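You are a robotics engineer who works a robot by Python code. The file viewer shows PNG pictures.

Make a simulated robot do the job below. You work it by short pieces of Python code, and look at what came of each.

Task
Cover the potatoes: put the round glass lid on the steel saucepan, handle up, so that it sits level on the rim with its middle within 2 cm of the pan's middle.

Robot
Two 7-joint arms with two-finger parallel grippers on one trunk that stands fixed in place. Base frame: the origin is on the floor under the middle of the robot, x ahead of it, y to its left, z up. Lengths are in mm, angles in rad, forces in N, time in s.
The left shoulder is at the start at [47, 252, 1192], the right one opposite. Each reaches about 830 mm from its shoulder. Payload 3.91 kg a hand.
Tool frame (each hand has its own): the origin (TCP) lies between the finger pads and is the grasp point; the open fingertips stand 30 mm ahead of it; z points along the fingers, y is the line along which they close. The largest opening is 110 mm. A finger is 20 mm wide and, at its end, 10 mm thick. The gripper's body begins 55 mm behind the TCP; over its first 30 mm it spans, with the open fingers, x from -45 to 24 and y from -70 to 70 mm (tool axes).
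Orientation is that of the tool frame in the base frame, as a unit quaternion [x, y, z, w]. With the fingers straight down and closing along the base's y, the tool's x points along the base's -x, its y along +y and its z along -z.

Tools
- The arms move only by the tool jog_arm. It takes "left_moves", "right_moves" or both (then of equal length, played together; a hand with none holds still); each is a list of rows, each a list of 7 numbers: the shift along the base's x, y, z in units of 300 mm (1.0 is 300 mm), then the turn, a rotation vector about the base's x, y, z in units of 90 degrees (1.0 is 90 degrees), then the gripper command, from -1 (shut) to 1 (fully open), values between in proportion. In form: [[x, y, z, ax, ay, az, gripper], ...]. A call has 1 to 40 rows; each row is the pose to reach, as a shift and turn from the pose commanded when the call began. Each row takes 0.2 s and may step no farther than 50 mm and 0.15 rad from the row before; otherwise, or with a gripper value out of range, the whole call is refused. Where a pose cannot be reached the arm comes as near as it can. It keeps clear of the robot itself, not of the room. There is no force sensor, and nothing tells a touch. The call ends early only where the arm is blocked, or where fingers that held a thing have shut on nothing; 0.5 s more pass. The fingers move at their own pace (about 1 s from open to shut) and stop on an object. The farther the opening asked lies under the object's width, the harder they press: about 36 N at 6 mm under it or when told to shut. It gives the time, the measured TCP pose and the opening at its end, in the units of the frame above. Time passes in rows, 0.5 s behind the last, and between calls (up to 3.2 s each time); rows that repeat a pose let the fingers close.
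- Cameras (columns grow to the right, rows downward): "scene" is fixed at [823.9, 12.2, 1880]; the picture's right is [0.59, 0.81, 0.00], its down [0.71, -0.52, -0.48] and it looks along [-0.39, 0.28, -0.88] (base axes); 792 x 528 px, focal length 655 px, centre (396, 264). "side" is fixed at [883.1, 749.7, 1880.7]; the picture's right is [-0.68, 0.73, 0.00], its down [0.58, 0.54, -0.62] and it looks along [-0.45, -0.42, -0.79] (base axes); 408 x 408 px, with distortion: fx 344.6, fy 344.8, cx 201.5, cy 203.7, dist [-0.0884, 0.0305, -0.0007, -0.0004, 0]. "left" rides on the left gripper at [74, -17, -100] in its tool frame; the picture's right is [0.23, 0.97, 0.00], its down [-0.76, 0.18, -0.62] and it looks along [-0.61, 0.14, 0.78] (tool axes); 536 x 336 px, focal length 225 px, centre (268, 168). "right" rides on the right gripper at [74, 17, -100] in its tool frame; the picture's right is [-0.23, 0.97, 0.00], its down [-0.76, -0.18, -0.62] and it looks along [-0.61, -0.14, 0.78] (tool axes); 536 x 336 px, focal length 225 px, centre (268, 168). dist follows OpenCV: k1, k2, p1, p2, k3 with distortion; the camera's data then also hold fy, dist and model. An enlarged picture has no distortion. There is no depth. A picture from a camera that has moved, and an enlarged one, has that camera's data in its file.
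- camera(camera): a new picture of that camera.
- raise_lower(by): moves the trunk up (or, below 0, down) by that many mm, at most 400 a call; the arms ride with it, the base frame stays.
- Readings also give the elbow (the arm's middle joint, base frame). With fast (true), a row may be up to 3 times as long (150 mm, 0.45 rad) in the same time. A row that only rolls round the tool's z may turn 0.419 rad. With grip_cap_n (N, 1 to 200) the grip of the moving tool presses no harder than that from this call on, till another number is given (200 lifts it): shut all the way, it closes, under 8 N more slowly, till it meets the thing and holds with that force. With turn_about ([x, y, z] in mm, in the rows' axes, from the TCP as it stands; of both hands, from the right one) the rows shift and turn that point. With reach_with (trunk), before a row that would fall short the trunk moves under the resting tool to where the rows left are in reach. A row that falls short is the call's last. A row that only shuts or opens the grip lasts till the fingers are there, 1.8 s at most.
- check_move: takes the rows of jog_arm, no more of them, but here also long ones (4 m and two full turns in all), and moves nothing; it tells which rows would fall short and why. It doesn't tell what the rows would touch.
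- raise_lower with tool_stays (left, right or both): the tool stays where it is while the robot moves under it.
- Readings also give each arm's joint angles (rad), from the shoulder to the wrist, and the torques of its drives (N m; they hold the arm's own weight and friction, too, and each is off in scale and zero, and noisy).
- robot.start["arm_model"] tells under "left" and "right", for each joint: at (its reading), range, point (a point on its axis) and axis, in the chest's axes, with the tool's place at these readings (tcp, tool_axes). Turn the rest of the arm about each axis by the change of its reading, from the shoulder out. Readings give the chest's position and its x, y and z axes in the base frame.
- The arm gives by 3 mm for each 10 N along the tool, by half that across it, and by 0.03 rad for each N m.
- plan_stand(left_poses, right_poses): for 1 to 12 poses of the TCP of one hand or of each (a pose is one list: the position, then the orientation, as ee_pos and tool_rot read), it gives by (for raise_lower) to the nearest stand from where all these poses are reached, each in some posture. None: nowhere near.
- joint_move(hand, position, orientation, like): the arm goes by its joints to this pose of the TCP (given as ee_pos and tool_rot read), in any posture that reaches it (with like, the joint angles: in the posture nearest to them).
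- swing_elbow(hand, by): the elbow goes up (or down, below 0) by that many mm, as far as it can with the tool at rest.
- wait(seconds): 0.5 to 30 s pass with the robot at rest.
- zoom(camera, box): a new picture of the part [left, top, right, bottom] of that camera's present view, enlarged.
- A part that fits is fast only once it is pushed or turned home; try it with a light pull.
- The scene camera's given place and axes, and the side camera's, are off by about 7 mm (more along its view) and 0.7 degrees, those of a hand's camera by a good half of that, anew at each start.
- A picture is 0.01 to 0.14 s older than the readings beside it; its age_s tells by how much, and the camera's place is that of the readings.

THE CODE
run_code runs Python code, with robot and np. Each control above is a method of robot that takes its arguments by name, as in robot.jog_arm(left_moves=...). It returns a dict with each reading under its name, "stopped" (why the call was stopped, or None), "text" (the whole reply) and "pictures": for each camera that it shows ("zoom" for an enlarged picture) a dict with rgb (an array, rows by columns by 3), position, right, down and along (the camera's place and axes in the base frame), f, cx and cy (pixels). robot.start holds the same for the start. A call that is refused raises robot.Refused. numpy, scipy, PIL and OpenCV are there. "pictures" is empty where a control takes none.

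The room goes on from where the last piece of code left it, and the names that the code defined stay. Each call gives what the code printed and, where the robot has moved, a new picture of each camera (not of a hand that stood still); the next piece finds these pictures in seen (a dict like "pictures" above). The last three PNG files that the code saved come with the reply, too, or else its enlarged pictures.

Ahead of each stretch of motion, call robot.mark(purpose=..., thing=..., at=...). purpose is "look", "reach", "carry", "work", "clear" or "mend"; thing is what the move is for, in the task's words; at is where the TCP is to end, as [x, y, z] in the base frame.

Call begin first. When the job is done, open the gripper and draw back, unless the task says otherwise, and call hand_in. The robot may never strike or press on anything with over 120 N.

Request:
begin()

```text
The code runs in /workdir/runs/start0.
clock: 0.0
left_ee_pos: [250.2, 265.5, 1305.5]
left_tool_rot: [0.001, 1.0, 0.0, 0.0]
left_finger_gap: 110.0
left_joint angles: [0.405, 2.257, 0.792, 2.122, -0.546, 1.735, -2.213]
left_joint torques: [4.17, 5.76, 5.54, -4.68, 0.14, -0.01, -0.02]
left_elbow: [59.2, 499.1, 1420.0]
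right_ee_pos: [363.2, 36.9, 1302.2]
right_tool_rot: [0.0, 1.0, 0.0, 0.001]
right_finger_gap: 109.9
right_joint angles: [2.389, 0.038, -1.168, 1.433, -1.131, 2.011, -1.553]
right_joint torques: [15.12, 2.84, 7.74, -2.32, 0.01, 0.04, -0.16]
right_elbow: [341.9, -235.7, 1350.3]
trunk travel left (down, up): [-449.0, 65.0]
chest position: [27.8, -0.2, 1198.0]
chest axes: [[0.9354, 0.0004, -0.3535], [-0.0004, 1.0, 0.0], [0.3535, 0.0001, 0.9354]]
at 0 s; pictures: scene, right, left, side
```

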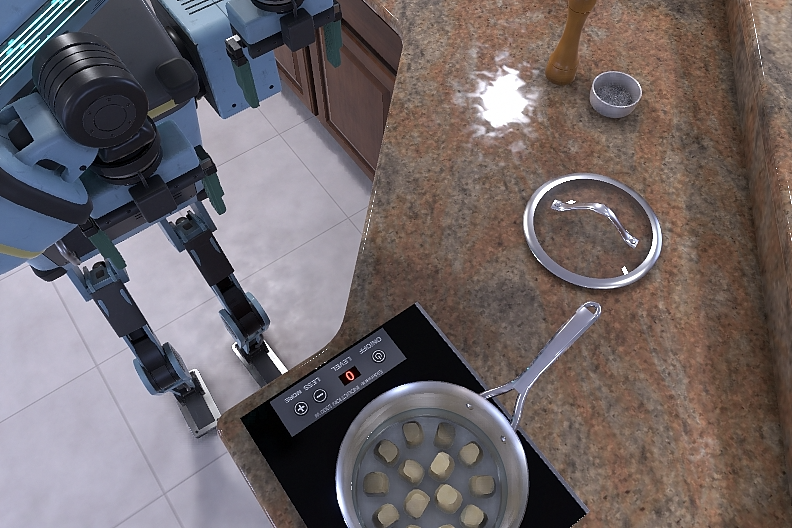

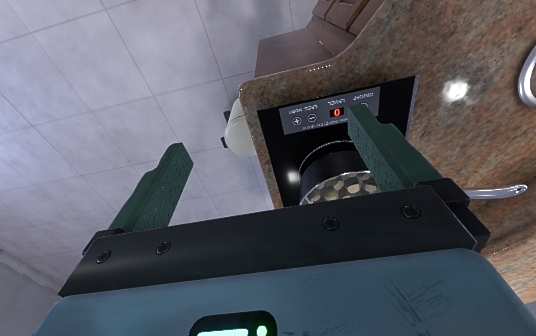

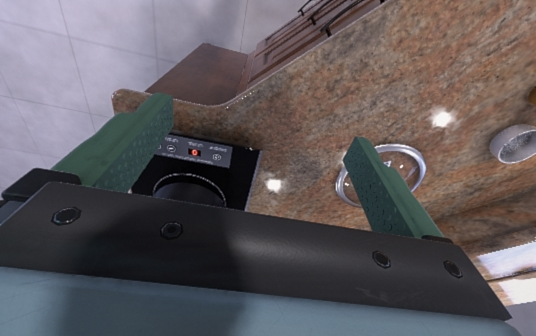

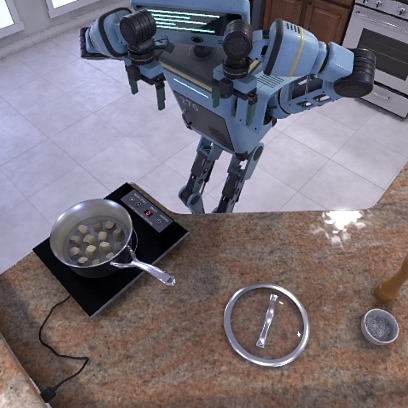

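```python
print(robot.start.keys())
for k,v in robot.start['pictures'].items():
    print(k,{a:b for a,b in v.items() if a!='rgb'})
print(robot.start['arm_model'])
z1=robot.zoom(camera='scene',box=[505,150,685,310])
z2=robot.zoom(camera='side',box=[210,270,325,385])
z3=robot.zoom(camera='side',box=[35,180,185,310])
for z in (z1,z2,z3):
    p=z['pictures']['zoom']; print(p['rgb'].shape,{a:b for a,b in p.items() if a!='rgb'})
```

```text
dict_keys(['stopped', 'text', 'clock', 'left_ee_pos', 'left_tool_rot', 'left_finger_gap', 'left_joint angles', 'left_joint torques', 'left_elbow', 'right_ee_pos', 'right_tool_rot', 'right_finger_gap', 'right_joint angles', 'right_joint torques', 'right_elbow', 'trunk travel left (down, up)', 'chest position', 'chest axes', 'pictures', 'arm_model'])
scene {'position': array([ 823.9,   12.2, 1880. ]), 'right': array([0.5887, 0.8083, 0.    ]), 'down': array([ 0.7083, -0.5159, -0.4818]), 'along': array([-0.3895,  0.2837, -0.8763]), 'f': 655.2, 'cx': 396.0, 'cy': 264.0, 'age_s': 0.037}
right {'position': array([ 289.3,   52.2, 1402. ]), 'right': array([ 2.264e-01,  9.740e-01, -1.000e-04]), 'down': array([ 0.7618, -0.177 ,  0.6233]), 'along': array([ 0.6071, -0.1411, -0.782 ]), 'f': 225.0, 'cx': 268.0, 'cy': 168.0, 'age_s': 0.027}
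left {'position': array([ 176.7,  248.8, 1405. ]), 'right': array([-2.288e-01,  9.735e-01, -1.000e-04]), 'down': array([0.7614, 0.179 , 0.6232]), 'along': array([ 0.6066,  0.1425, -0.7821]), 'f': 225.0, 'cx': 268.0, 'cy': 168.0, 'age_s': 0.034}
side {'position': array([ 883.1,  749.7, 1880.7]), 'right': array([-0.683 ,  0.7304,  0.    ]), 'down': array([ 0.5759,  0.5385, -0.6151]), 'along': array([-0.4493, -0.4202, -0.7884]), 'f': 344.6, 'cx': 201.5, 'cy': 203.7, 'fy': 344.8, 'dist': array([-0.0884,  0.0305, -0.0007, -0.0004,  0.    ]), 'model': 'radial', 'age_s': 0.049}
{'left': {'at': [0.40404, 2.25601, 0.79203, 2.12232, -0.54611, 1.73468, -2.21378], 'range': [[-1.15192, 2.96706], [-0.40143, 2.56563], [-2.56563, 2.56563], [0.03491, 2.51327], [-2.86234, 2.86234], [-2.00713, 2.00713], [-3.00197, 3.00197]], 'point': [[20.0, 182.0, 0.0], [20.0, 252.0, 0.0], [-4.8, 329.3, 58.1], [-49.9, 496.2, 217.1], [-0.8, 431.3, 279.9], [102.8, 266.4, 355.5], [122.2, 266.4, 304.1]], 'axis': [[0.0, -1.0, 0.0], [0.9195, 0.0, 0.3931], [0.2488, -0.7743, -0.5819], [0.8683, 0.4445, -0.2202], [-0.4959, 0.7894, -0.362], [0.7487, 0.5998, 0.2823], [-0.3531, 0.0004, 0.9356]], 'slides': [False, False, False, False, False, False, False], 'tcp': [169.9, 266.3, 177.8], 'tool_axes': [[-0.9356, -0.0003, -0.3531], [-0.0001, 1.0, -0.0005], [0.3531, -0.0004, -0.9356]]}, 'right': {'at': [2.38918, 0.03822, -1.1671, 1.43257, -1.13045, 2.00992, -1.55282], 'range': [[-1.15192, 2.96706], [-0.40143, 2.56563], [-2.56563, 2.56563], [0.03491, 2.51327], [-2.86234, 2.86234], [-2.00713, 2.00713], [-3.00197, 3.00197]], 'point': [[20.0, -182.0, 0.0], [20.0, -252.0, 0.0], [88.2, -255.8, 72.8], [239.4, -237.2, 251.6], [244.4, -153.1, 310.6], [209.7, 35.9, 392.4], [229.2, 35.9, 341.0]], 'axis': [[0.0, -1.0, 0.0], [0.7301, 0.0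, -0.6834], [0.6829, -0.0382, 0.7296], [-0.6817, -0.3925, 0.6175], [-0.1662, 0.9049, 0.3918], [-0.9351, -0.0185, -0.3539], [0.3539, 0.0001, -0.9353]], 'slides': [False, False, False, False, False, False, False], 'tcp': [277.0, 35.9, 214.7], 'tool_axes': [[-0.9353, -0.0005, -0.3539], [-0.0005, 1.0, -0.0001], [0.3539, 0.0001, -0.9353]]}}
(528, 792, 3) {'position': array([ 823.9,   12.2, 1880. ]), 'right': array([0.5887, 0.8083, 0.    ]), 'down': array([ 0.7083, -0.5159, -0.4818]), 'along': array([-0.3895,  0.2837, -0.8763]), 'f': 2162.1, 'cx': -260.7, 'cy': 376.2, 'age_s': 0.037}
(408, 408, 3) {'position': array([ 883.1,  749.7, 1880.7]), 'right': array([-0.683 ,  0.7304,  0.    ]), 'down': array([ 0.5759,  0.5385, -0.6151]), 'along': array([-0.4493, -0.4202, -0.7884]), 'f': 1160.4, 'cx': -25.8, 'cy': -223.9, 'age_s': 0.049}
(408, 408, 3) {'position': array([ 883.1,  749.7, 1880.7]), 'right': array([-0.683 ,  0.7304,  0.    ]), 'down': array([ 0.5759,  0.5385, -0.6151]), 'along': array([-0.4493, -0.4202, -0.7884]), 'f': 909.8, 'cx': 451.5, 'cy': 91.5, 'age_s': 0.049}
at 0 s; pictures: 002_zoom.png, 003_zoom.png, 004_zoom.png
```

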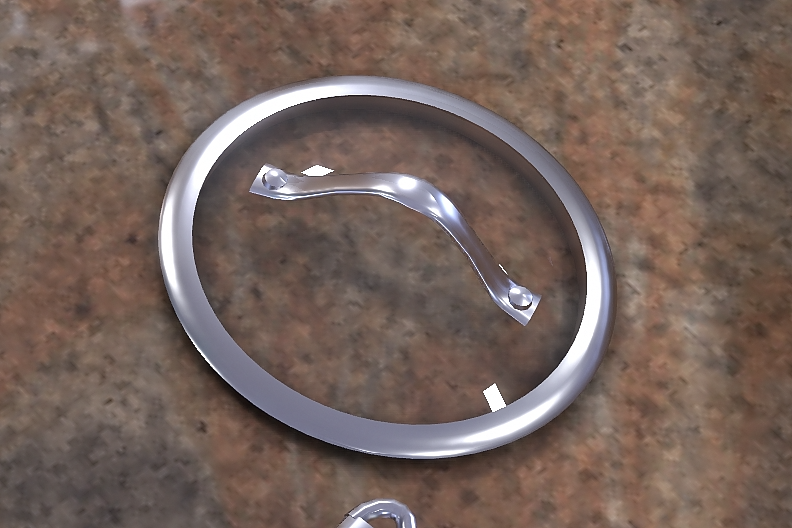

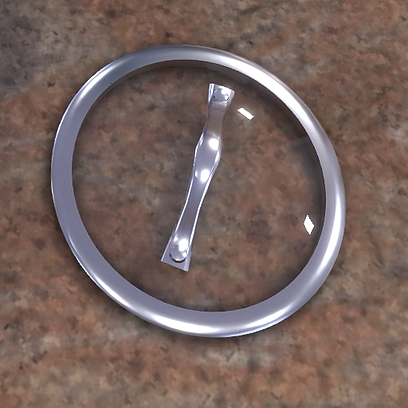

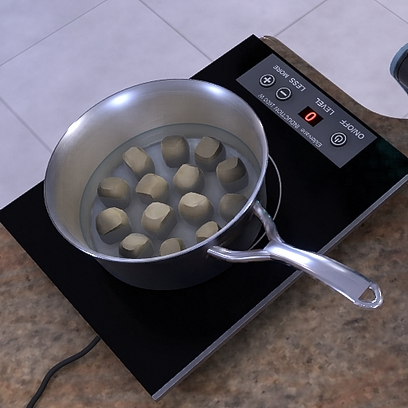

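```python
z4=robot.zoom(camera='scene',box=[310,290,620,528])
z5=robot.zoom(camera='left',box=[320,130,440,215])
z6=robot.zoom(camera='right',box=[250,60,536,230])
Z=[z['pictures']['zoom'] for z in (z1,z2,z3,z4,z5,z6)]
for p in Z[3:]:
    print(p['rgb'].shape,{a:b for a,b in p.items() if a!='rgb'})
```

```text
(528, 792, 3) {'position': array([ 823.9,   12.2, 1880. ]), 'right': array([0.5887, 0.8083, 0.    ]), 'down': array([ 0.7083, -0.5159, -0.4818]), 'along': array([-0.3895,  0.2837, -0.8763]), 'f': 1453.5, 'cx': 242.9, 'cy': -57.7, 'age_s': 0.037}
(336, 536, 3) {'position': array([ 176.7,  248.8, 1405. ]), 'right': array([-2.288e-01,  9.735e-01, -1.000e-04]), 'down': array([0.7614, 0.179 , 0.6232]), 'along': array([ 0.6066,  0.1425, -0.7821]), 'f': 889.5, 'cx': -174.7, 'cy': 150.2, 'age_s': 0.034}
(336, 536, 3) {'position': array([ 289.3,   52.2, 1402. ]), 'right': array([ 2.264e-01,  9.740e-01, -1.000e-04]), 'down': array([ 0.7618, -0.177 ,  0.6233]), 'along': array([ 0.6071, -0.1411, -0.782 ]), 'f': 421.7, 'cx': 33.7, 'cy': 211.1, 'age_s': 0.027}
at 0 s; pictures: 005_zoom.png, 006_zoom.png, 007_zoom.png
```

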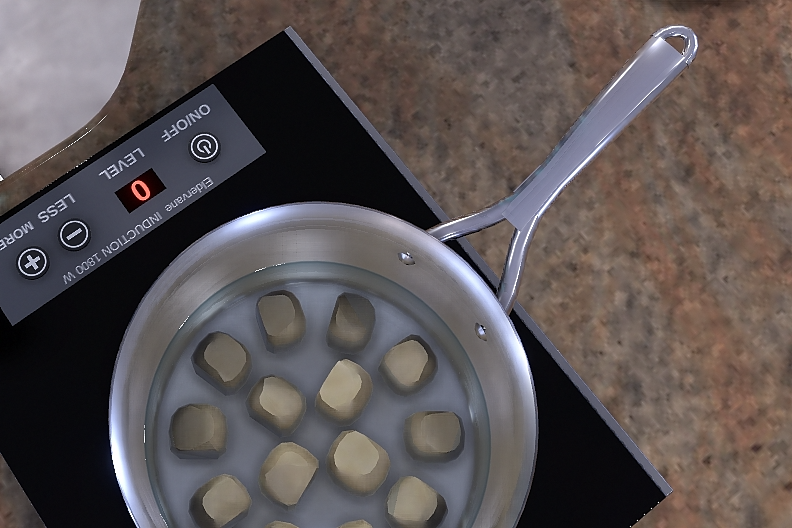

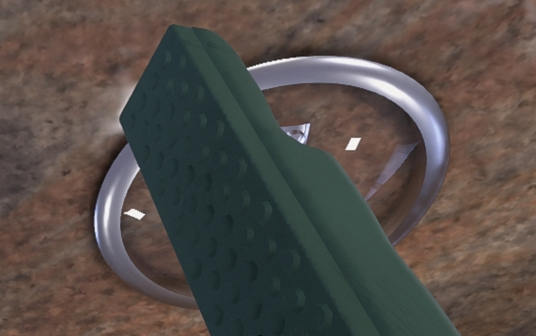

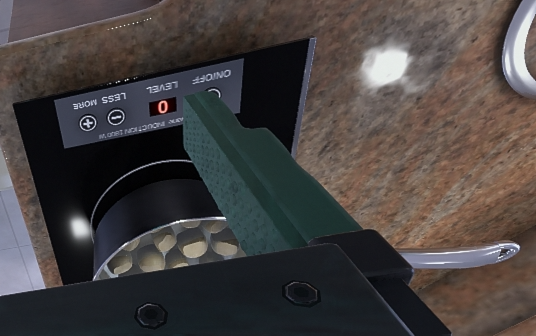

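```python
from scipy.optimize import least_squares
from scipy.spatial.transform import Rotation as R
from PIL import Image, ImageDraw
import cv2
def ray(p,u,v):
    d=p['along']+p['right']*(u-p['cx'])/p['f']+p['down']*(v-p['cy'])/p['f']
    return p['position'],d/np.linalg.norm(d)
def proj(p,X):
    d=np.atleast_2d(X)-p['position']
    z=d@p['along']
    return np.c_[p['cx']+p['f']*(d@p['right'])/z,p['cy']+p['f']*(d@p['down'])/z]
def tri(*obs):
    A=np.zeros((3,3));b=np.zeros(3);rs=[]
    for p,u,v in obs:
        o,d=ray(p,u,v);M=np.eye(3)-np.outer(d,d);A+=M;b+=M@o;rs.append((o,M))
    X=np.linalg.solve(A,b)
    return X.round(1),[round(np.linalg.norm(M@(X-o)),1) for o,M in rs]
def onz(p,u,v,z):
    o,d=ray(p,u,v);return o+d*(z-o[2])/d[2]
print('rivet near',tri((Z[0],275,178),(Z[1],221,96)))
print('rivet far',tri((Z[0],520,297),(Z[1],178,252)))
print('corner n1',tri((Z[0],264,164),(Z[1],235,90)))
print('corner n1 +left',tri((Z[0],264,164),(Z[1],235,90),(Z[4],310,123)))
print('corner n2',tri((Z[0],249,191),(Z[1],210,83)))
print('corner f1',tri((Z[0],541,296),(Z[1],187,271)))
print('corner f2',tri((Z[0],526,325),(Z[1],161,261)))
print('apex',tri((Z[0],420,194),(Z[1],207,158)))
print('pan handle hole',tri((Z[3],676,42),(Z[2],368,296)), tri((Z[3],676,42),(Z[2],368,296),(Z[5],506,250)))
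print('hob corner',tri((Z[3],287,27),(Z[5],314,38)))
print('plus',tri((Z[3],33,263),(Z[2],267,80)),tri((Z[3],33,263),(Z[2],267,80),(Z[5],88,123)))
print('minus',tri((Z[3],74,235),(Z[2],284,94)),tri((Z[3],74,235),(Z[2],284,94),(Z[5],117,117)))
print('onoff',tri((Z[3],204,147),(Z[2],338,139)))
print('hob c2',tri((Z[3],670,492),(Z[2],155,398)))
def fitcirc(obs,x0):
    def res(x):
        r=[]
        for p,pts in obs:
            for u,v in pts:
                X=onz(p,u,v,x[2]); r.append(np.hypot(X[0]-x[0],X[1]-x[1])-x[3])
        return r
    s=least_squares(res,x0);return s.x.round(1),np.round(s.fun,1)
lid0=[(159,240),(180,160),(250,98),(350,76),(450,93),(540,146),(600,220),(616,290),(595,367),(530,428),(420,459),(300,433),(200,353)]
lid1=[(51,170),(75,95),(170,45),(260,65),(325,130),(346,210),(320,288),(215,338),(130,311),(72,250)]
pan3=[(109,425),(130,323),(200,238),(310,202),(420,228),(500,303),(538,420),(521,510),(133,520)]
pan2=[(44,190),(65,133),(120,92),(180,79),(235,94),(268,150),(254,199),(200,247),(135,262),(75,245)]
print(fitcirc([(Z[0],lid0),(Z[1],lid1)],[550,550,920,100]))
print(fitcirc([(Z[3],pan3),(Z[2],pan2)],[650,150,1050,100]))
```

```text
rivet near (array([455.2, 631.8, 915.2]), [np.float64(10.3), np.float64(10.3)])
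rivet far (array([585.4, 682.9, 915.9]), [np.float64(10.6), np.float64(10.6)])
corner n1 (array([441.7, 636.9, 910.5]), [np.float64(11.7), np.float64(11.7)])
corner n1 +left (array([447.6, 637.1, 926.5]), [np.float64(15.7), np.float64(10.5), np.float64(8.0)])
corner n2 (array([451.1, 617.4, 911.5]), [np.float64(11.0), np.float64(11.0)])
corner f1 (array([590. , 696.5, 909.7]), [np.float64(10.5), np.float64(10.5)])
corner f2 (array([598.1, 676.8, 910.3]), [np.float64(10.3), np.float64(10.3)])
apex (array([522.4, 659. , 955.3]), [np.float64(9.2), np.float64(9.2)])
pan handle hole (array([ 672.4,  437.9, 1091.9]), [np.float64(8.0), np.float64(8.0)]) (array([ 674.3,  438.2, 1099.1]), [np.float64(8.7), np.float64(8.4), np.float64(2.8)])
hob corner (array([483.2, 300.9, 950.5]), [np.float64(2.9), np.float64(2.9)])
plus (array([512.7,  63.7, 947.9]), [np.float64(9.0), np.float64(9.0)]) (array([517.4,  64.9, 957.3]), [np.float64(7.7), np.float64(11.5), np.float64(4.6)])
minus (array([511.6,  95.8, 945.3]), [np.float64(9.1), np.float64(9.1)]) (array([517.3,  97.6, 956.5]), [np.float64(8.0), np.float64(11.9), np.float64(4.7)])
onoff (array([512.7, 200.8, 947.2]), [np.float64(9.0), np.float64(9.0)])
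hob c2 (array([860.8, 300.9, 945.6]), [np.float64(8.5), np.float64(8.5)])
(array([519.6, 657.6, 891. , 122.6]), array([ -7. ,  -9.6, -11.4, -11.1,  -7.7,  -3. ,   3.5,   6.1,   7.4,
         7.2,   7.9,   4.9,  -1. ,  -6.1,   1.1,   8.8,  13.7,  13.1,
         8.8,   2.4,  -6.6, -11. , -10.4]))
(array([ 709.9,  145.7, 1056.7,  116.6]), array([-1.1, -5.9, -8.6, -9.1, -5.6, -0.8,  5.2,  7.6,  3.4, -4.1, -1.3,
        1.7,  5.9,  8.4,  7.6,  5. ,  0.9, -3.7, -5.7]))
at 0 s; pictures: none, as the robot has not moved
```

```python
z7=robot.zoom(camera='scene',box=[60,130,260,280])
z8=robot.zoom(camera='scene',box=[200,0,370,120])
z9=robot.zoom(camera='side',box=[115,20,275,180])
Z+= [z['pictures']['zoom'] for z in (z7,z8,z9)]
def tool(yaw,tilt=0):
    # tilt>0 : fingers point forward
    return R.from_euler('z',yaw,degrees=True)*R.from_euler('y',-tilt,degrees=True)*R.from_quat([0,1,0,0])
for tilt in (0,10,20,30):
  for yaw in (-10,21):
    poses=[[520,657,965]+list(tool(21,tilt).as_quat()),[710,145,1120]+list(tool(yaw,tilt).as_quat()),[710,145,1190]+list(tool(yaw,tilt).as_quat())]
    r=robot.plan_stand(left_poses=poses)
    print(tilt,yaw,r['text'])
```

```text
0 -10 by: None
0 21 by: None
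10 -10 by: None
10 21 by: None
20 -10 by: None
20 21 by: None
30 -10 by: 0.0
30 21 by: None
at 0 s; pictures: scene, side, 008_zoom.png, 009_zoom.png, 010_zoom.png
```

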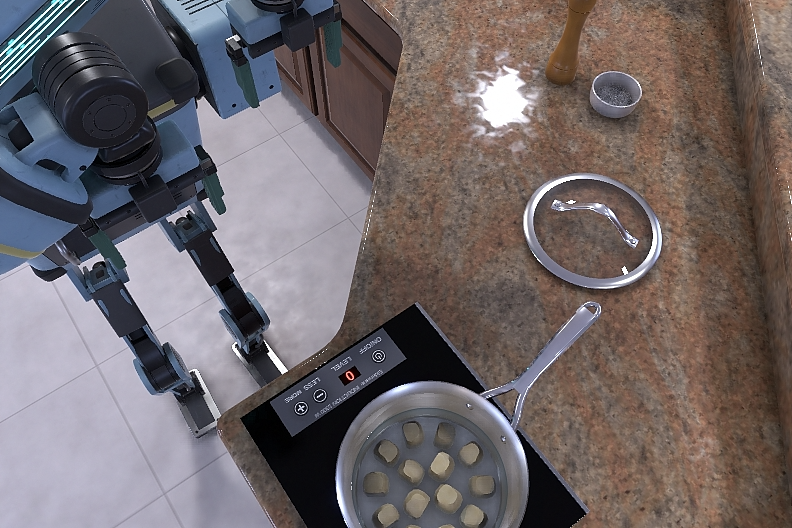

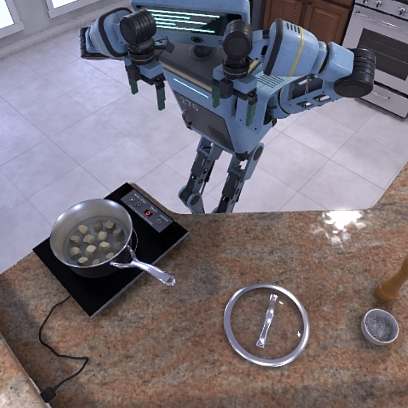

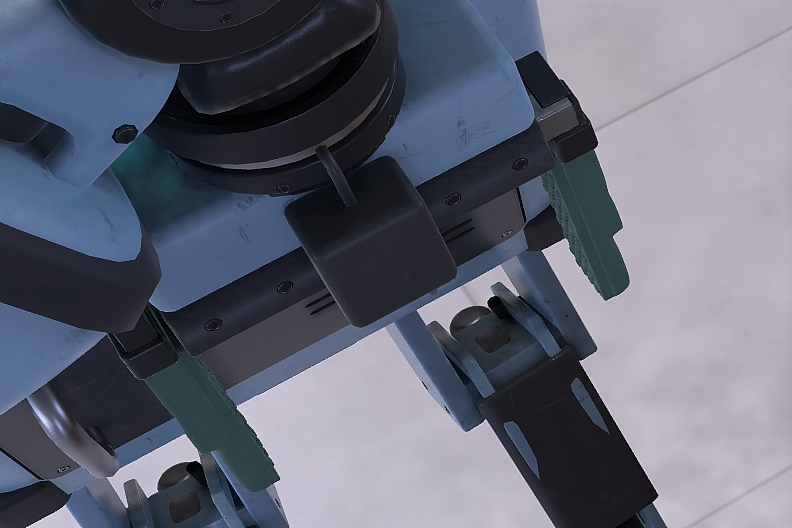

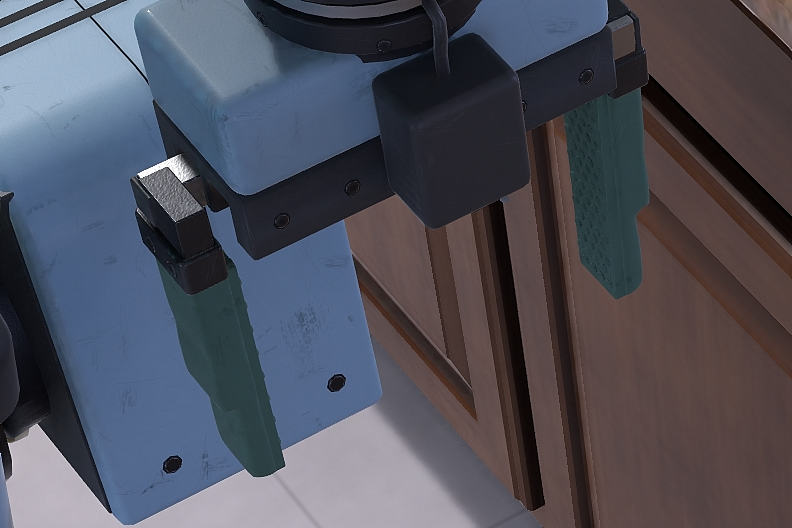

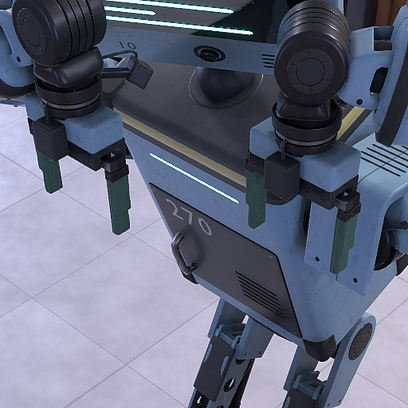

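```python
z10=robot.zoom(camera='side',box=[115,55,185,125])
z11=robot.zoom(camera='side',box=[198,65,268,135])
Z+= [z['pictures']['zoom'] for z in (z10,z11)]
S=robot.start
def tips(hand,S=S):
    P=np.array(S[hand+'_ee_pos']);Rt=R.from_quat(S[hand+'_tool_rot']);g=S[hand+'_finger_gap']/2
    out={}
    for s in (-1,1):
        out[s]=P+Rt.apply([[-10,s*g,30],[10,s*g,30],[10,s*(g+10),30],[-10,s*(g+10),30]])
    return out
def overlay(p,polys,scale=1,closed=True):
    im=Image.fromarray(p['rgb']).resize((p['rgb'].shape[1]*scale,p['rgb'].shape[0]*scale),Image.LANCZOS);d=ImageDraw.Draw(im)
    for P in polys:
        uv=proj(p,P)*scale
        pts=[tuple(a) for a in uv]
        d.line(pts+([pts[0]] if closed else []),fill=(255,0,0),width=1)
        d.ellipse([pts[0][0]-2,pts[0][1]-2,pts[0][0]+2,pts[0][1]+2],outline=(255,255,0))
    return im
polys=[v for h in ('left','right') for v in tips(h).values()]
def stack(ims,horiz=True):
    W=sum(i.width for i in ims) if horiz else max(i.width for i in ims);H=max(i.height for i in ims) if horiz else sum(i.height for i in ims)
    o=Image.new('RGB',(W,H));x=0
    for i in ims:
        o.paste(i,(x,0) if horiz else (0,x));x+=i.width if horiz else i.height
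    return o
overlay(Z[6],polys,2).save('a.png');overlay(Z[7],polys,2).save('b.png')
stack([overlay(Z[9],polys,2),overlay(Z[10],polys,2)]).save('c.png')
for i in (6,7,9,10):
    for h in ('left','right'):
        for s,v in tips(h).items():
            print(i,h,s,proj(Z[i],v).round(0).tolist())
```

```text
6 left -1 [[735.0, -131.0], [707.0, -165.0], [682.0, -153.0], [710.0, -118.0]]
6 left 1 [[999.0, -264.0], [969.0, -296.0], [992.0, -308.0], [1022.0, -276.0]]
6 right -1 [[271.0, 436.0], [244.0, 391.0], [213.0, 407.0], [241.0, 453.0]]
6 right 1 [[593.0, 259.0], [563.0, 217.0], [590.0, 202.0], [620.0, 243.0]]
7 left -1 [[270.0, 409.0], [234.0, 366.0], [203.0, 381.0], [239.0, 425.0]]
7 left 1 [[600.0, 242.0], [562.0, 202.0], [591.0, 187.0], [629.0, 227.0]]
7 right -1 [[-310.0, 1117.0], [-344.0, 1060.0], [-382.0, 1081.0], [-348.0, 1138.0]]
7 right 1 [[92.0, 895.0], [54.0, 843.0], [89.0, 824.0], [127.0, 876.0]]
9 left -1 [[561.0, 307.0], [587.0, 289.0], [573.0, 281.0], [546.0, 298.0]]
9 left 1 [[730.0, 402.0], [756.0, 383.0], [772.0, 392.0], [746.0, 411.0]]
9 right -1 [[99.0, 227.0], [128.0, 211.0], [116.0, 203.0], [87.0, 219.0]]
9 right 1 [[238.0, 314.0], [267.0, 296.0], [281.0, 305.0], [252.0, 322.0]]
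10 left -1 [[85.0, 248.0], [111.0, 231.0], [97.0, 223.0], [70.0, 240.0]]
10 left 1 [[255.0, 345.0], [281.0, 326.0], [298.0, 335.0], [272.0, 354.0]]
10 right -1 [[-380.0, 168.0], [-351.0, 152.0], [-363.0, 144.0], [-393.0, 160.0]]
10 right 1 [[-240.0, 256.0], [-211.0, 238.0], [-197.0, 246.0], [-227.0, 264.0]]
at 0 s; pictures: a.png, b.png, c.png
```

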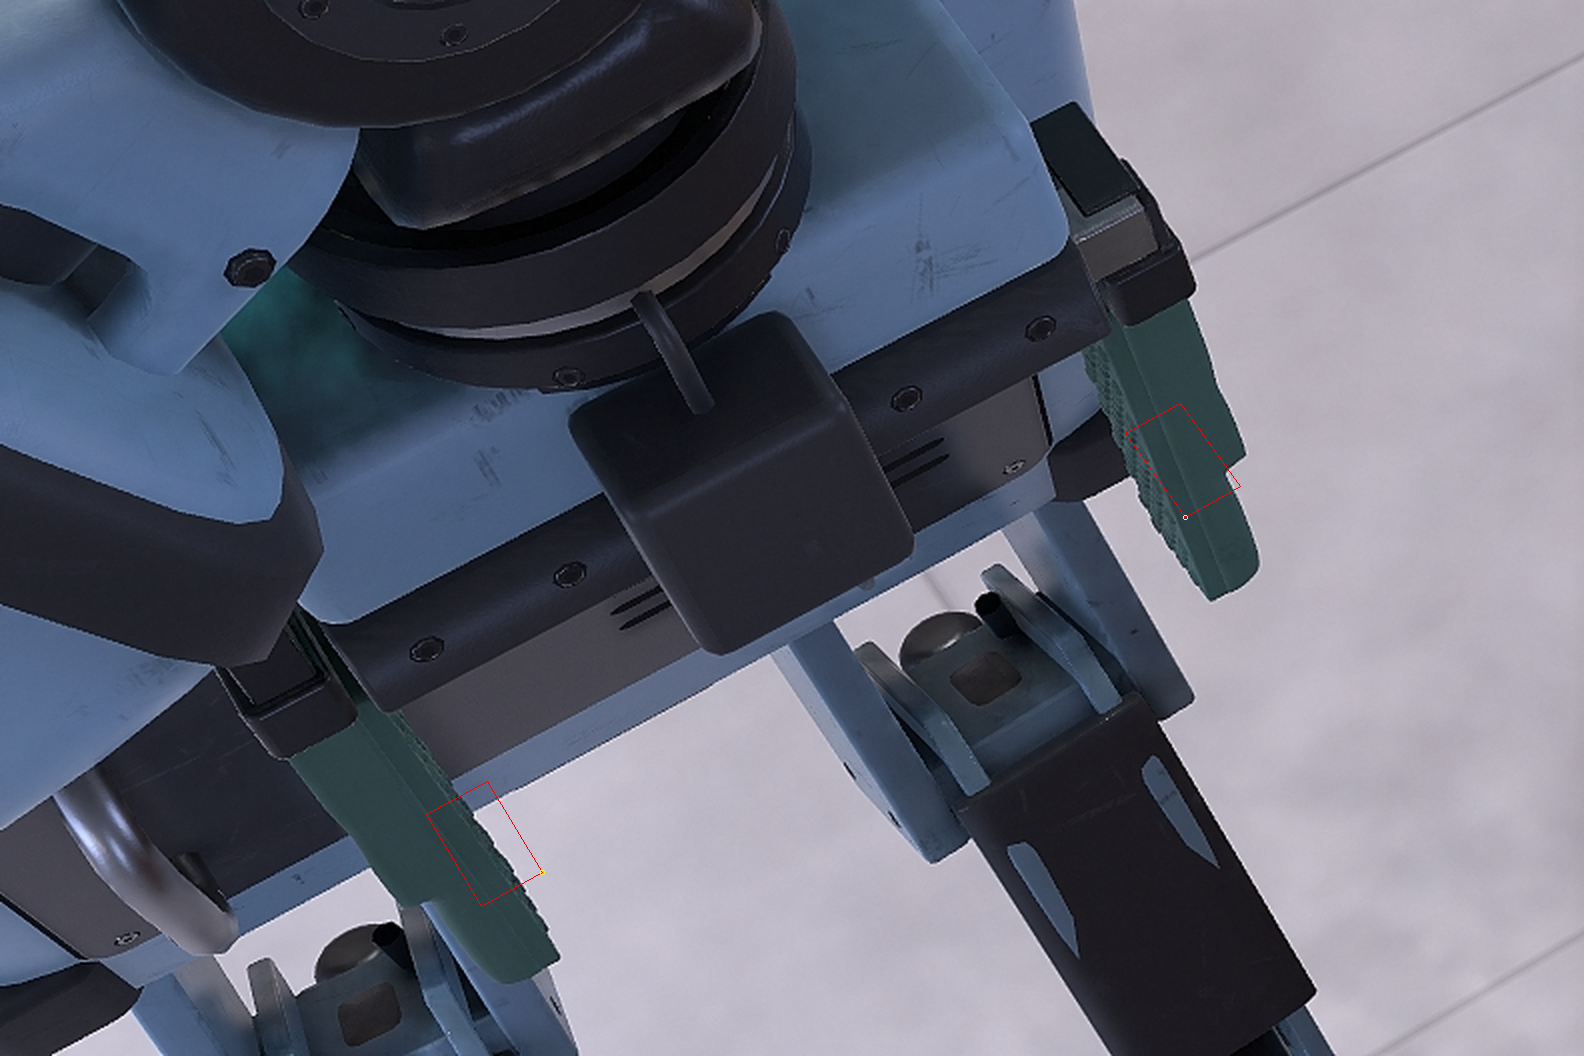

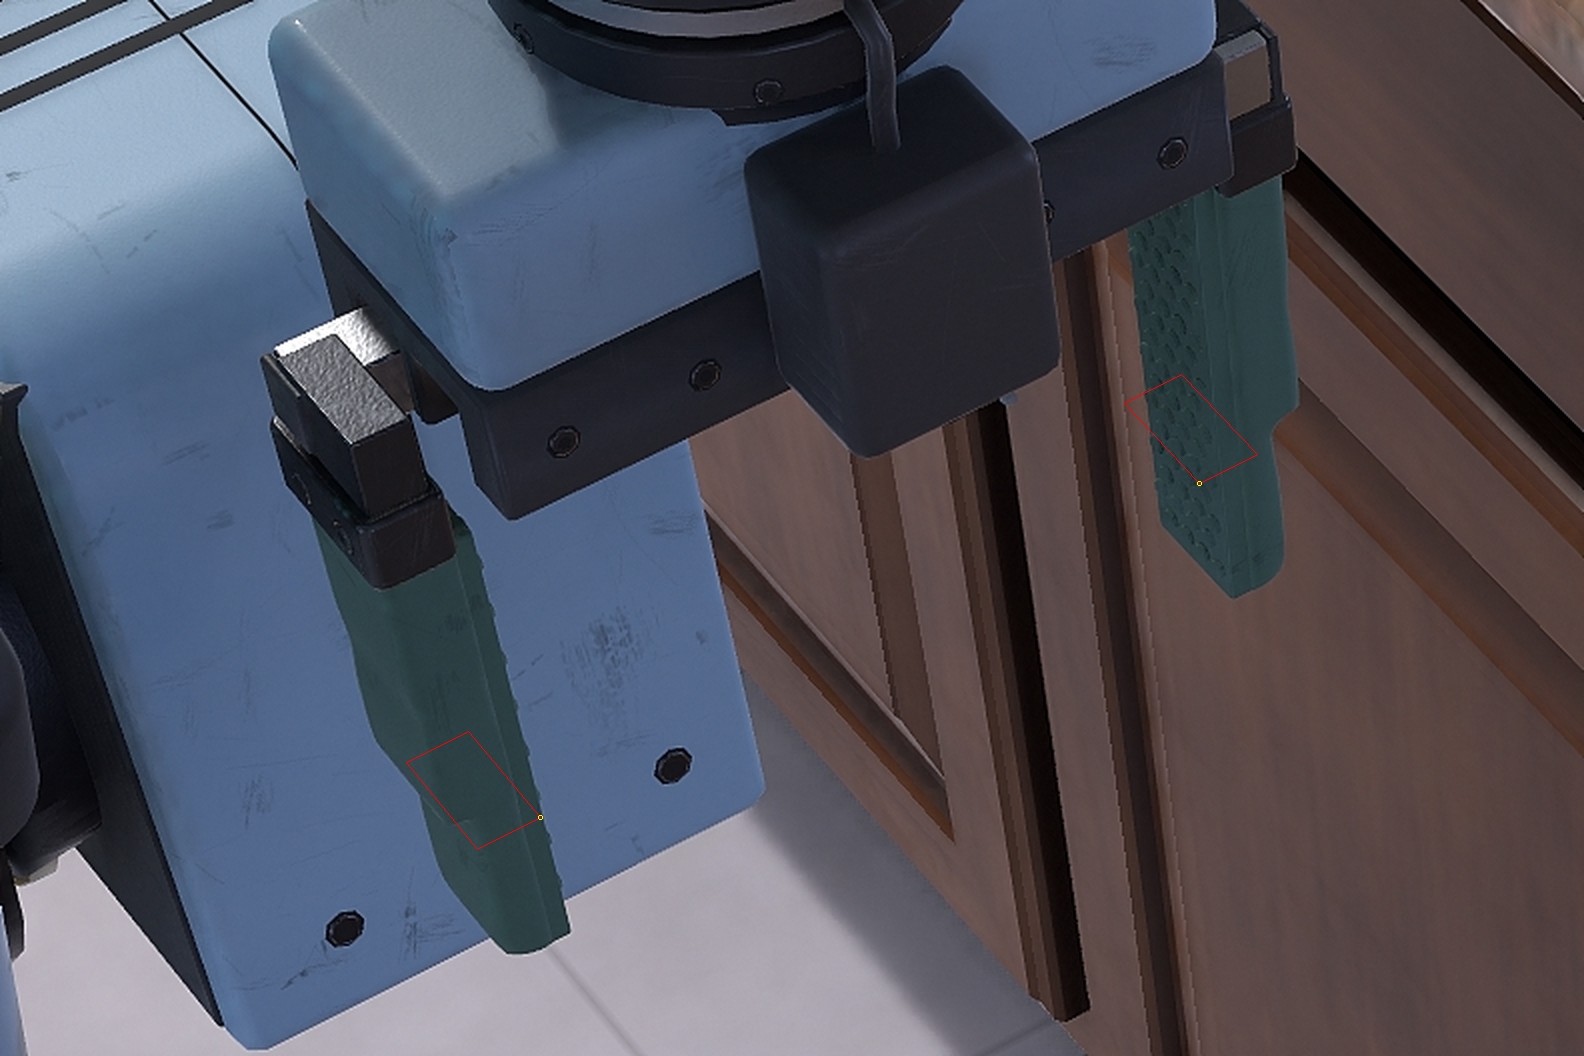

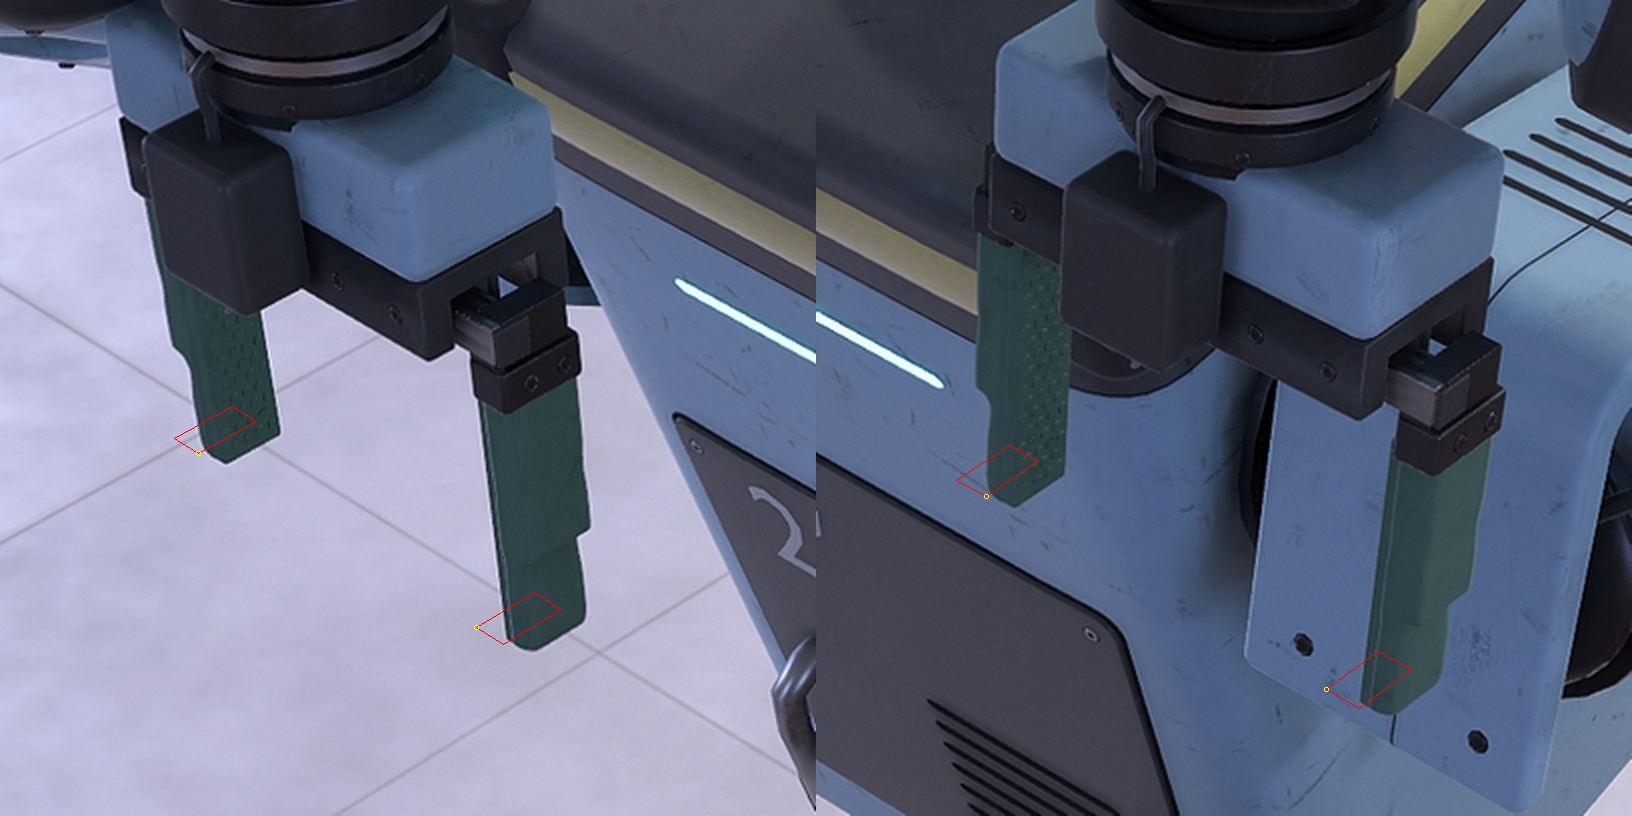

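```python
z12=robot.zoom(camera='left',box=[105,80,280,190])
z13=robot.zoom(camera='right',box=[130,120,230,190])
Z+= [z['pictures']['zoom'] for z in (z12,z13)]
overlay(Z[11],list(tips('left').values()),2).save('a.png')
overlay(Z[12],list(tips('right').values()),2).save('b.png')
overlay(Z[5],list(tips('right').values()),2).save('c.png')
```

```text
at 0 s; pictures: a.png, b.png, c.png
```

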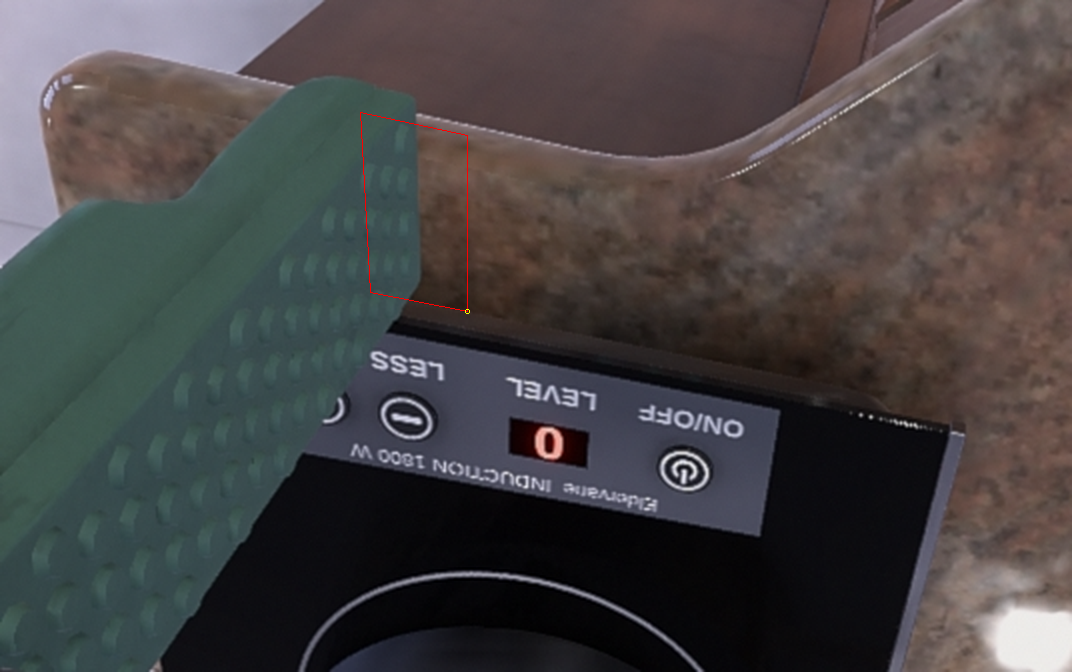

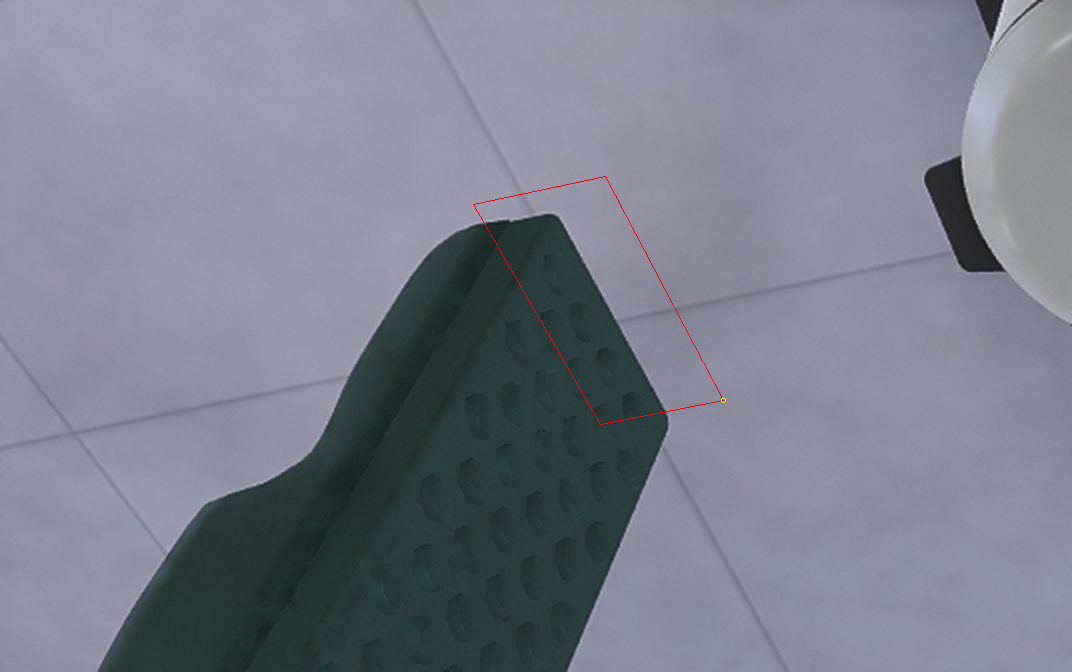

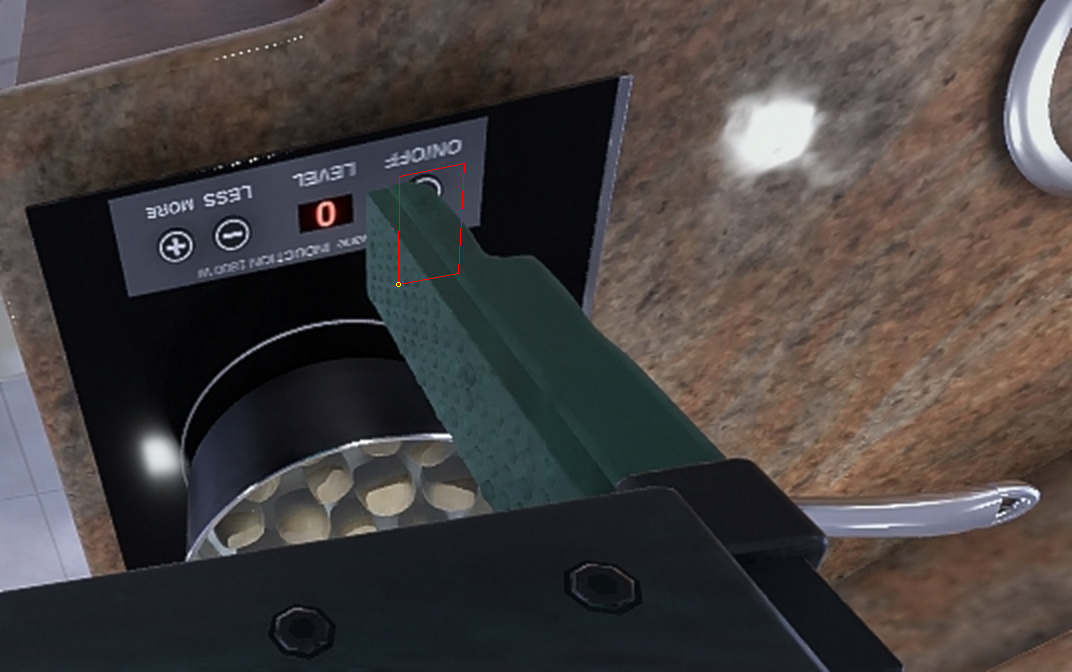

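```python
names=['scene','side','side','scene','left','right','scene','scene','side','side','side','left','right']
for p,n in zip(Z,names): p['cam']=n
def tp(hand,x,y,z,S=S):
    return np.array(S[hand+'_ee_pos'])+R.from_quat(S[hand+'_tool_rot']).apply([x,y,z])
known=[(Z[6],559/2,960/2,tp('right',-10,-55,30)),(Z[6],1211/2,601/2,tp('right',-10,55,30)),
(Z[7],570/2,931/2,tp('left',-10,-55,30)),(Z[7],1234/2,599/2,tp('left',-10,55,30)),(Z[7],1162/2,524/2,tp('left',10,55,30)),
(Z[9],113,232,tp('right',-10,-55,30)),(Z[9],140.5,216.5,tp('right',10,-55,30)),(Z[9],253,319,tp('right',-10,55,30)),
(Z[10],99,254,tp('left',-10,-55,30)),(Z[10],125,237,tp('left',10,-55,30)),(Z[10],271.5,351,tp('left',-10,55,30)),
(Z[4],171,24,tp('left',10,55,30)),(Z[4],118,120,tp('left',-10,55,30)),
(Z[11],415/2,97/2,tp('left',10,-55,30)),(Z[11],421/2,280/2,tp('left',-10,-55,30)),
(Z[12],555/2,212/2,tp('right',10,-55,30)),(Z[12],671/2,424/2,tp('right',-10,-55,30)),
(Z[5],366/2,192/2,tp('right',10,55,30)),(Z[5],367/2,295/2,tp('right',-10,55,30))]
LM={'rn':[(Z[0],275,178),(Z[1],221,96)],'rf':[(Z[0],520,297),(Z[1],178,252)],
'n1':[(Z[0],264,164),(Z[1],235,90),(Z[4],310,123)],'n2':[(Z[0],249,191),(Z[1],210,83)],
'f1':[(Z[0],541,296),(Z[1],187,271)],'f2':[(Z[0],526,325),(Z[1],161,261)],
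'hole':[(Z[3],676,42),(Z[2],368,296),(Z[5],507,251)],
'hobc':[(Z[3],285,29),(Z[5],310,38),(Z[11],475,215)],
'plus':[(Z[3],33,263),(Z[2],267,80),(Z[5],88,122.5)],
'minus':[(Z[3],74,235),(Z[2],284,94),(Z[5],116.5,117),(Z[11],203.5,208.5)],
'onoff':[(Z[3],204,147),(Z[2],338,139),(Z[11],342,235)],
'zero':[(Z[3],140.5,190),(Z[2],310.5,116),(Z[5],163,107),(Z[11],274.5,221.5)],
'pc1':[(Z[3],214,84),(Z[2],377,137),(Z[5],243.5,58.5),(Z[11],390,205)],
'pc2':[(Z[3],266,153),(Z[2],340,167),(Z[5],240,113),(Z[11],380,268)],
'hob2':[(Z[3],666,495),(Z[2],152,396)]}
CAMS=['scene','side','left','right']
def corr(p,c):
    A=np.c_[p['right'],p['down'],p['along']]
    A2=A@R.from_rotvec(np.radians(c[3:])).as_matrix()
    q=dict(p);q['position']=p['position']+A@c[:3];q['right'],q['down'],q['along']=A2.T
    return q
def bundle():
    keys=list(LM)
    x0=np.r_[np.zeros(24),np.concatenate([tri(*LM[k])[0] for k in keys])]
    def e(p,u,v,X,C):
        q=corr(p,C[p['cam']]);dist=(X-q['position'])@q['along']
        return (proj(q,X)[0]-[u,v])*dist/q['f']
    def res(x):
        C={c:x[6*i:6*i+6] for i,c in enumerate(CAMS)};r=[]
        for c in CAMS:
            r+=list(C[c]/(np.array([6,6,10,.6,.6,.6])*(1 if c in('scene','side') else .6)))
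        for p,u,v,X in known: r+=list(e(p,u,v,X,C)/(0.8 if p['cam'] in('scene','side') else 0.4))
        for i,k in enumerate(keys):
            for p,u,v in LM[k]: r+=list(e(p,u,v,x[24+3*i:27+3*i],C)/0.9)
        return np.array(r)
    s=least_squares(res,x0,loss='soft_l1')
    C={c:s.x[6*i:6*i+6] for i,c in enumerate(CAMS)}
    P={k:s.x[24+3*i:27+3*i] for i,k in enumerate(keys)}
    print('rms',np.sqrt(np.mean(s.fun[24:]**2)),'max',np.abs(s.fun[24:]).max())
    for c in C: print(c,C[c].round(2))
    for k in P: print(k,P[k].round(1))
    return C,P
C,P=bundle()
cz=lambda p:corr(p,C[p['cam']])
print(fitcirc([(cz(Z[0]),lid0),(cz(Z[1]),lid1)],[550,550,920,100]))
print(fitcirc([(cz(Z[3]),pan3),(cz(Z[2]),pan2)],[650,150,1050,100]))
print('apex',tri((cz(Z[0]),420,194),(cz(Z[1]),207,158)))
```

```text
rms 0.47625595241828445 max 1.6791711740810287
scene [-2.45 -4.4  -0.54  0.82 -0.04 -0.33]
side [-0.07  0.25  6.23  0.26 -0.38 -0.12]
left [ 1.16  0.64 10.01 -0.1  -0.1  -0.29]
right [ 3.81 -0.57 -2.53  0.43  0.22  0.28]
rn [455.3 625.9 943.1]
rf [582.5 676.4 944.8]
n1 [443.5 629.9 940.8]
n2 [451.3 611.8 939.4]
f1 [587.  689.5 939.1]
f2 [594.9 670.5 939.2]
hole [ 667.7  438.7 1109.7]
hobc [472.6 300.2 966.5]
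plus [512.5  69.3 968.7]
minus [512.5 101.3 968.7]
onoff [512.4 204.1 969.5]
zero [512.3 152.9 968.8]
pc1 [477.8 236.  968. ]
pc2 [539.  236.  968.6]
hob2 [853.3 301.6 967.2]
(array([518.4, 651.3, 923.9, 119.4]), array([-0.7,  0. ,  0.2, -0.1,  0. , -0.4,  1. ,  0.1, -1.2, -2. ,  0.4,
        0.8, -0.2,  0.5,  1. , -0.8,  0. , -0. , -0. ,  0.3,  0.7, -0. ,
        0.2]))
(array([ 706.7,  149.4, 1070.6,  116.1]), array([ 0.1, -0.5,  0. , -0.2,  0.1, -0. ,  0.5, -0.3,  0.5,  0.4,  0.6,
       -0.6, -0.1,  0.1,  0. ,  0.3,  0.5, -0.7, -0.7]))
apex (array([521. , 652.8, 982.2]), [np.float64(1.3), np.float64(1.3)])
at 0 s; pictures: none, as the robot has not moved
```

```python
LID=np.array([518.7,651.2,979.]);PAN=np.array([706.7,149.4,1070.6]);YAW=21.7
cur=(np.array(S['left_ee_pos']),R.from_quat(S['left_tool_rot']))
def row(Pp,Rr,gap,cur):
    return list((Pp-cur[0])/300)+list((Rr*cur[1].inv()).as_rotvec()/(np.pi/2))+[float(np.clip(gap/55-1,-1,1))]
def tcp_for(A,Rr,dz=9): return A-Rr.apply([0,0,dz])
for tilt in (25,30,35,40):
    Rg=tool(YAW,tilt);Rp=tool(-9,tilt)
    G=tcp_for(LID,Rg);Pp=tcp_for(PAN+[0,0,58],Rp)
    wp=[(G-Rg.apply([0,0,90]),Rg),(G,Rg),(G+[0,0,100],Rg),(G+[40,-60,230],tool(18,tilt)),((G+Pp)/2*[1,1,0]+[0,0,1230],tool(6,tilt)),(Pp+[0,0,60],Rp),(Pp,Rp),(Pp-Rp.apply([0,0,120]),Rp)]
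    r=robot.check_move(left_moves=[row(a,b,60,cur) for a,b in wp])
    print(tilt,r['text'])
zz=robot.zoom(camera='scene',box=[540,185,650,258])
zz2=robot.zoom(camera='side',box=[237,290,297,350])
```

```text
25 left hand would fall short: row 6, 7, 8 (row 6: joint 2 at its end (1 is at the shoulder); short by 120.0 mm and 0.122 rad; another posture of the arm reaches the last pose; with reach_with the robot looks for a place from which the rows are in reach)
30 left hand would fall short: row 6, 7, 8 (row 6: joint 2 at its end (1 is at the shoulder); short by 98.0 mm and 0.105 rad; another posture of the arm reaches the last pose; with reach_with the robot looks for a place from which the rows are in reach)
35 every row is in reach
40 every row is in reach
at 0 s; pictures: scene, side, 028_zoom.png, 029_zoom.png
```

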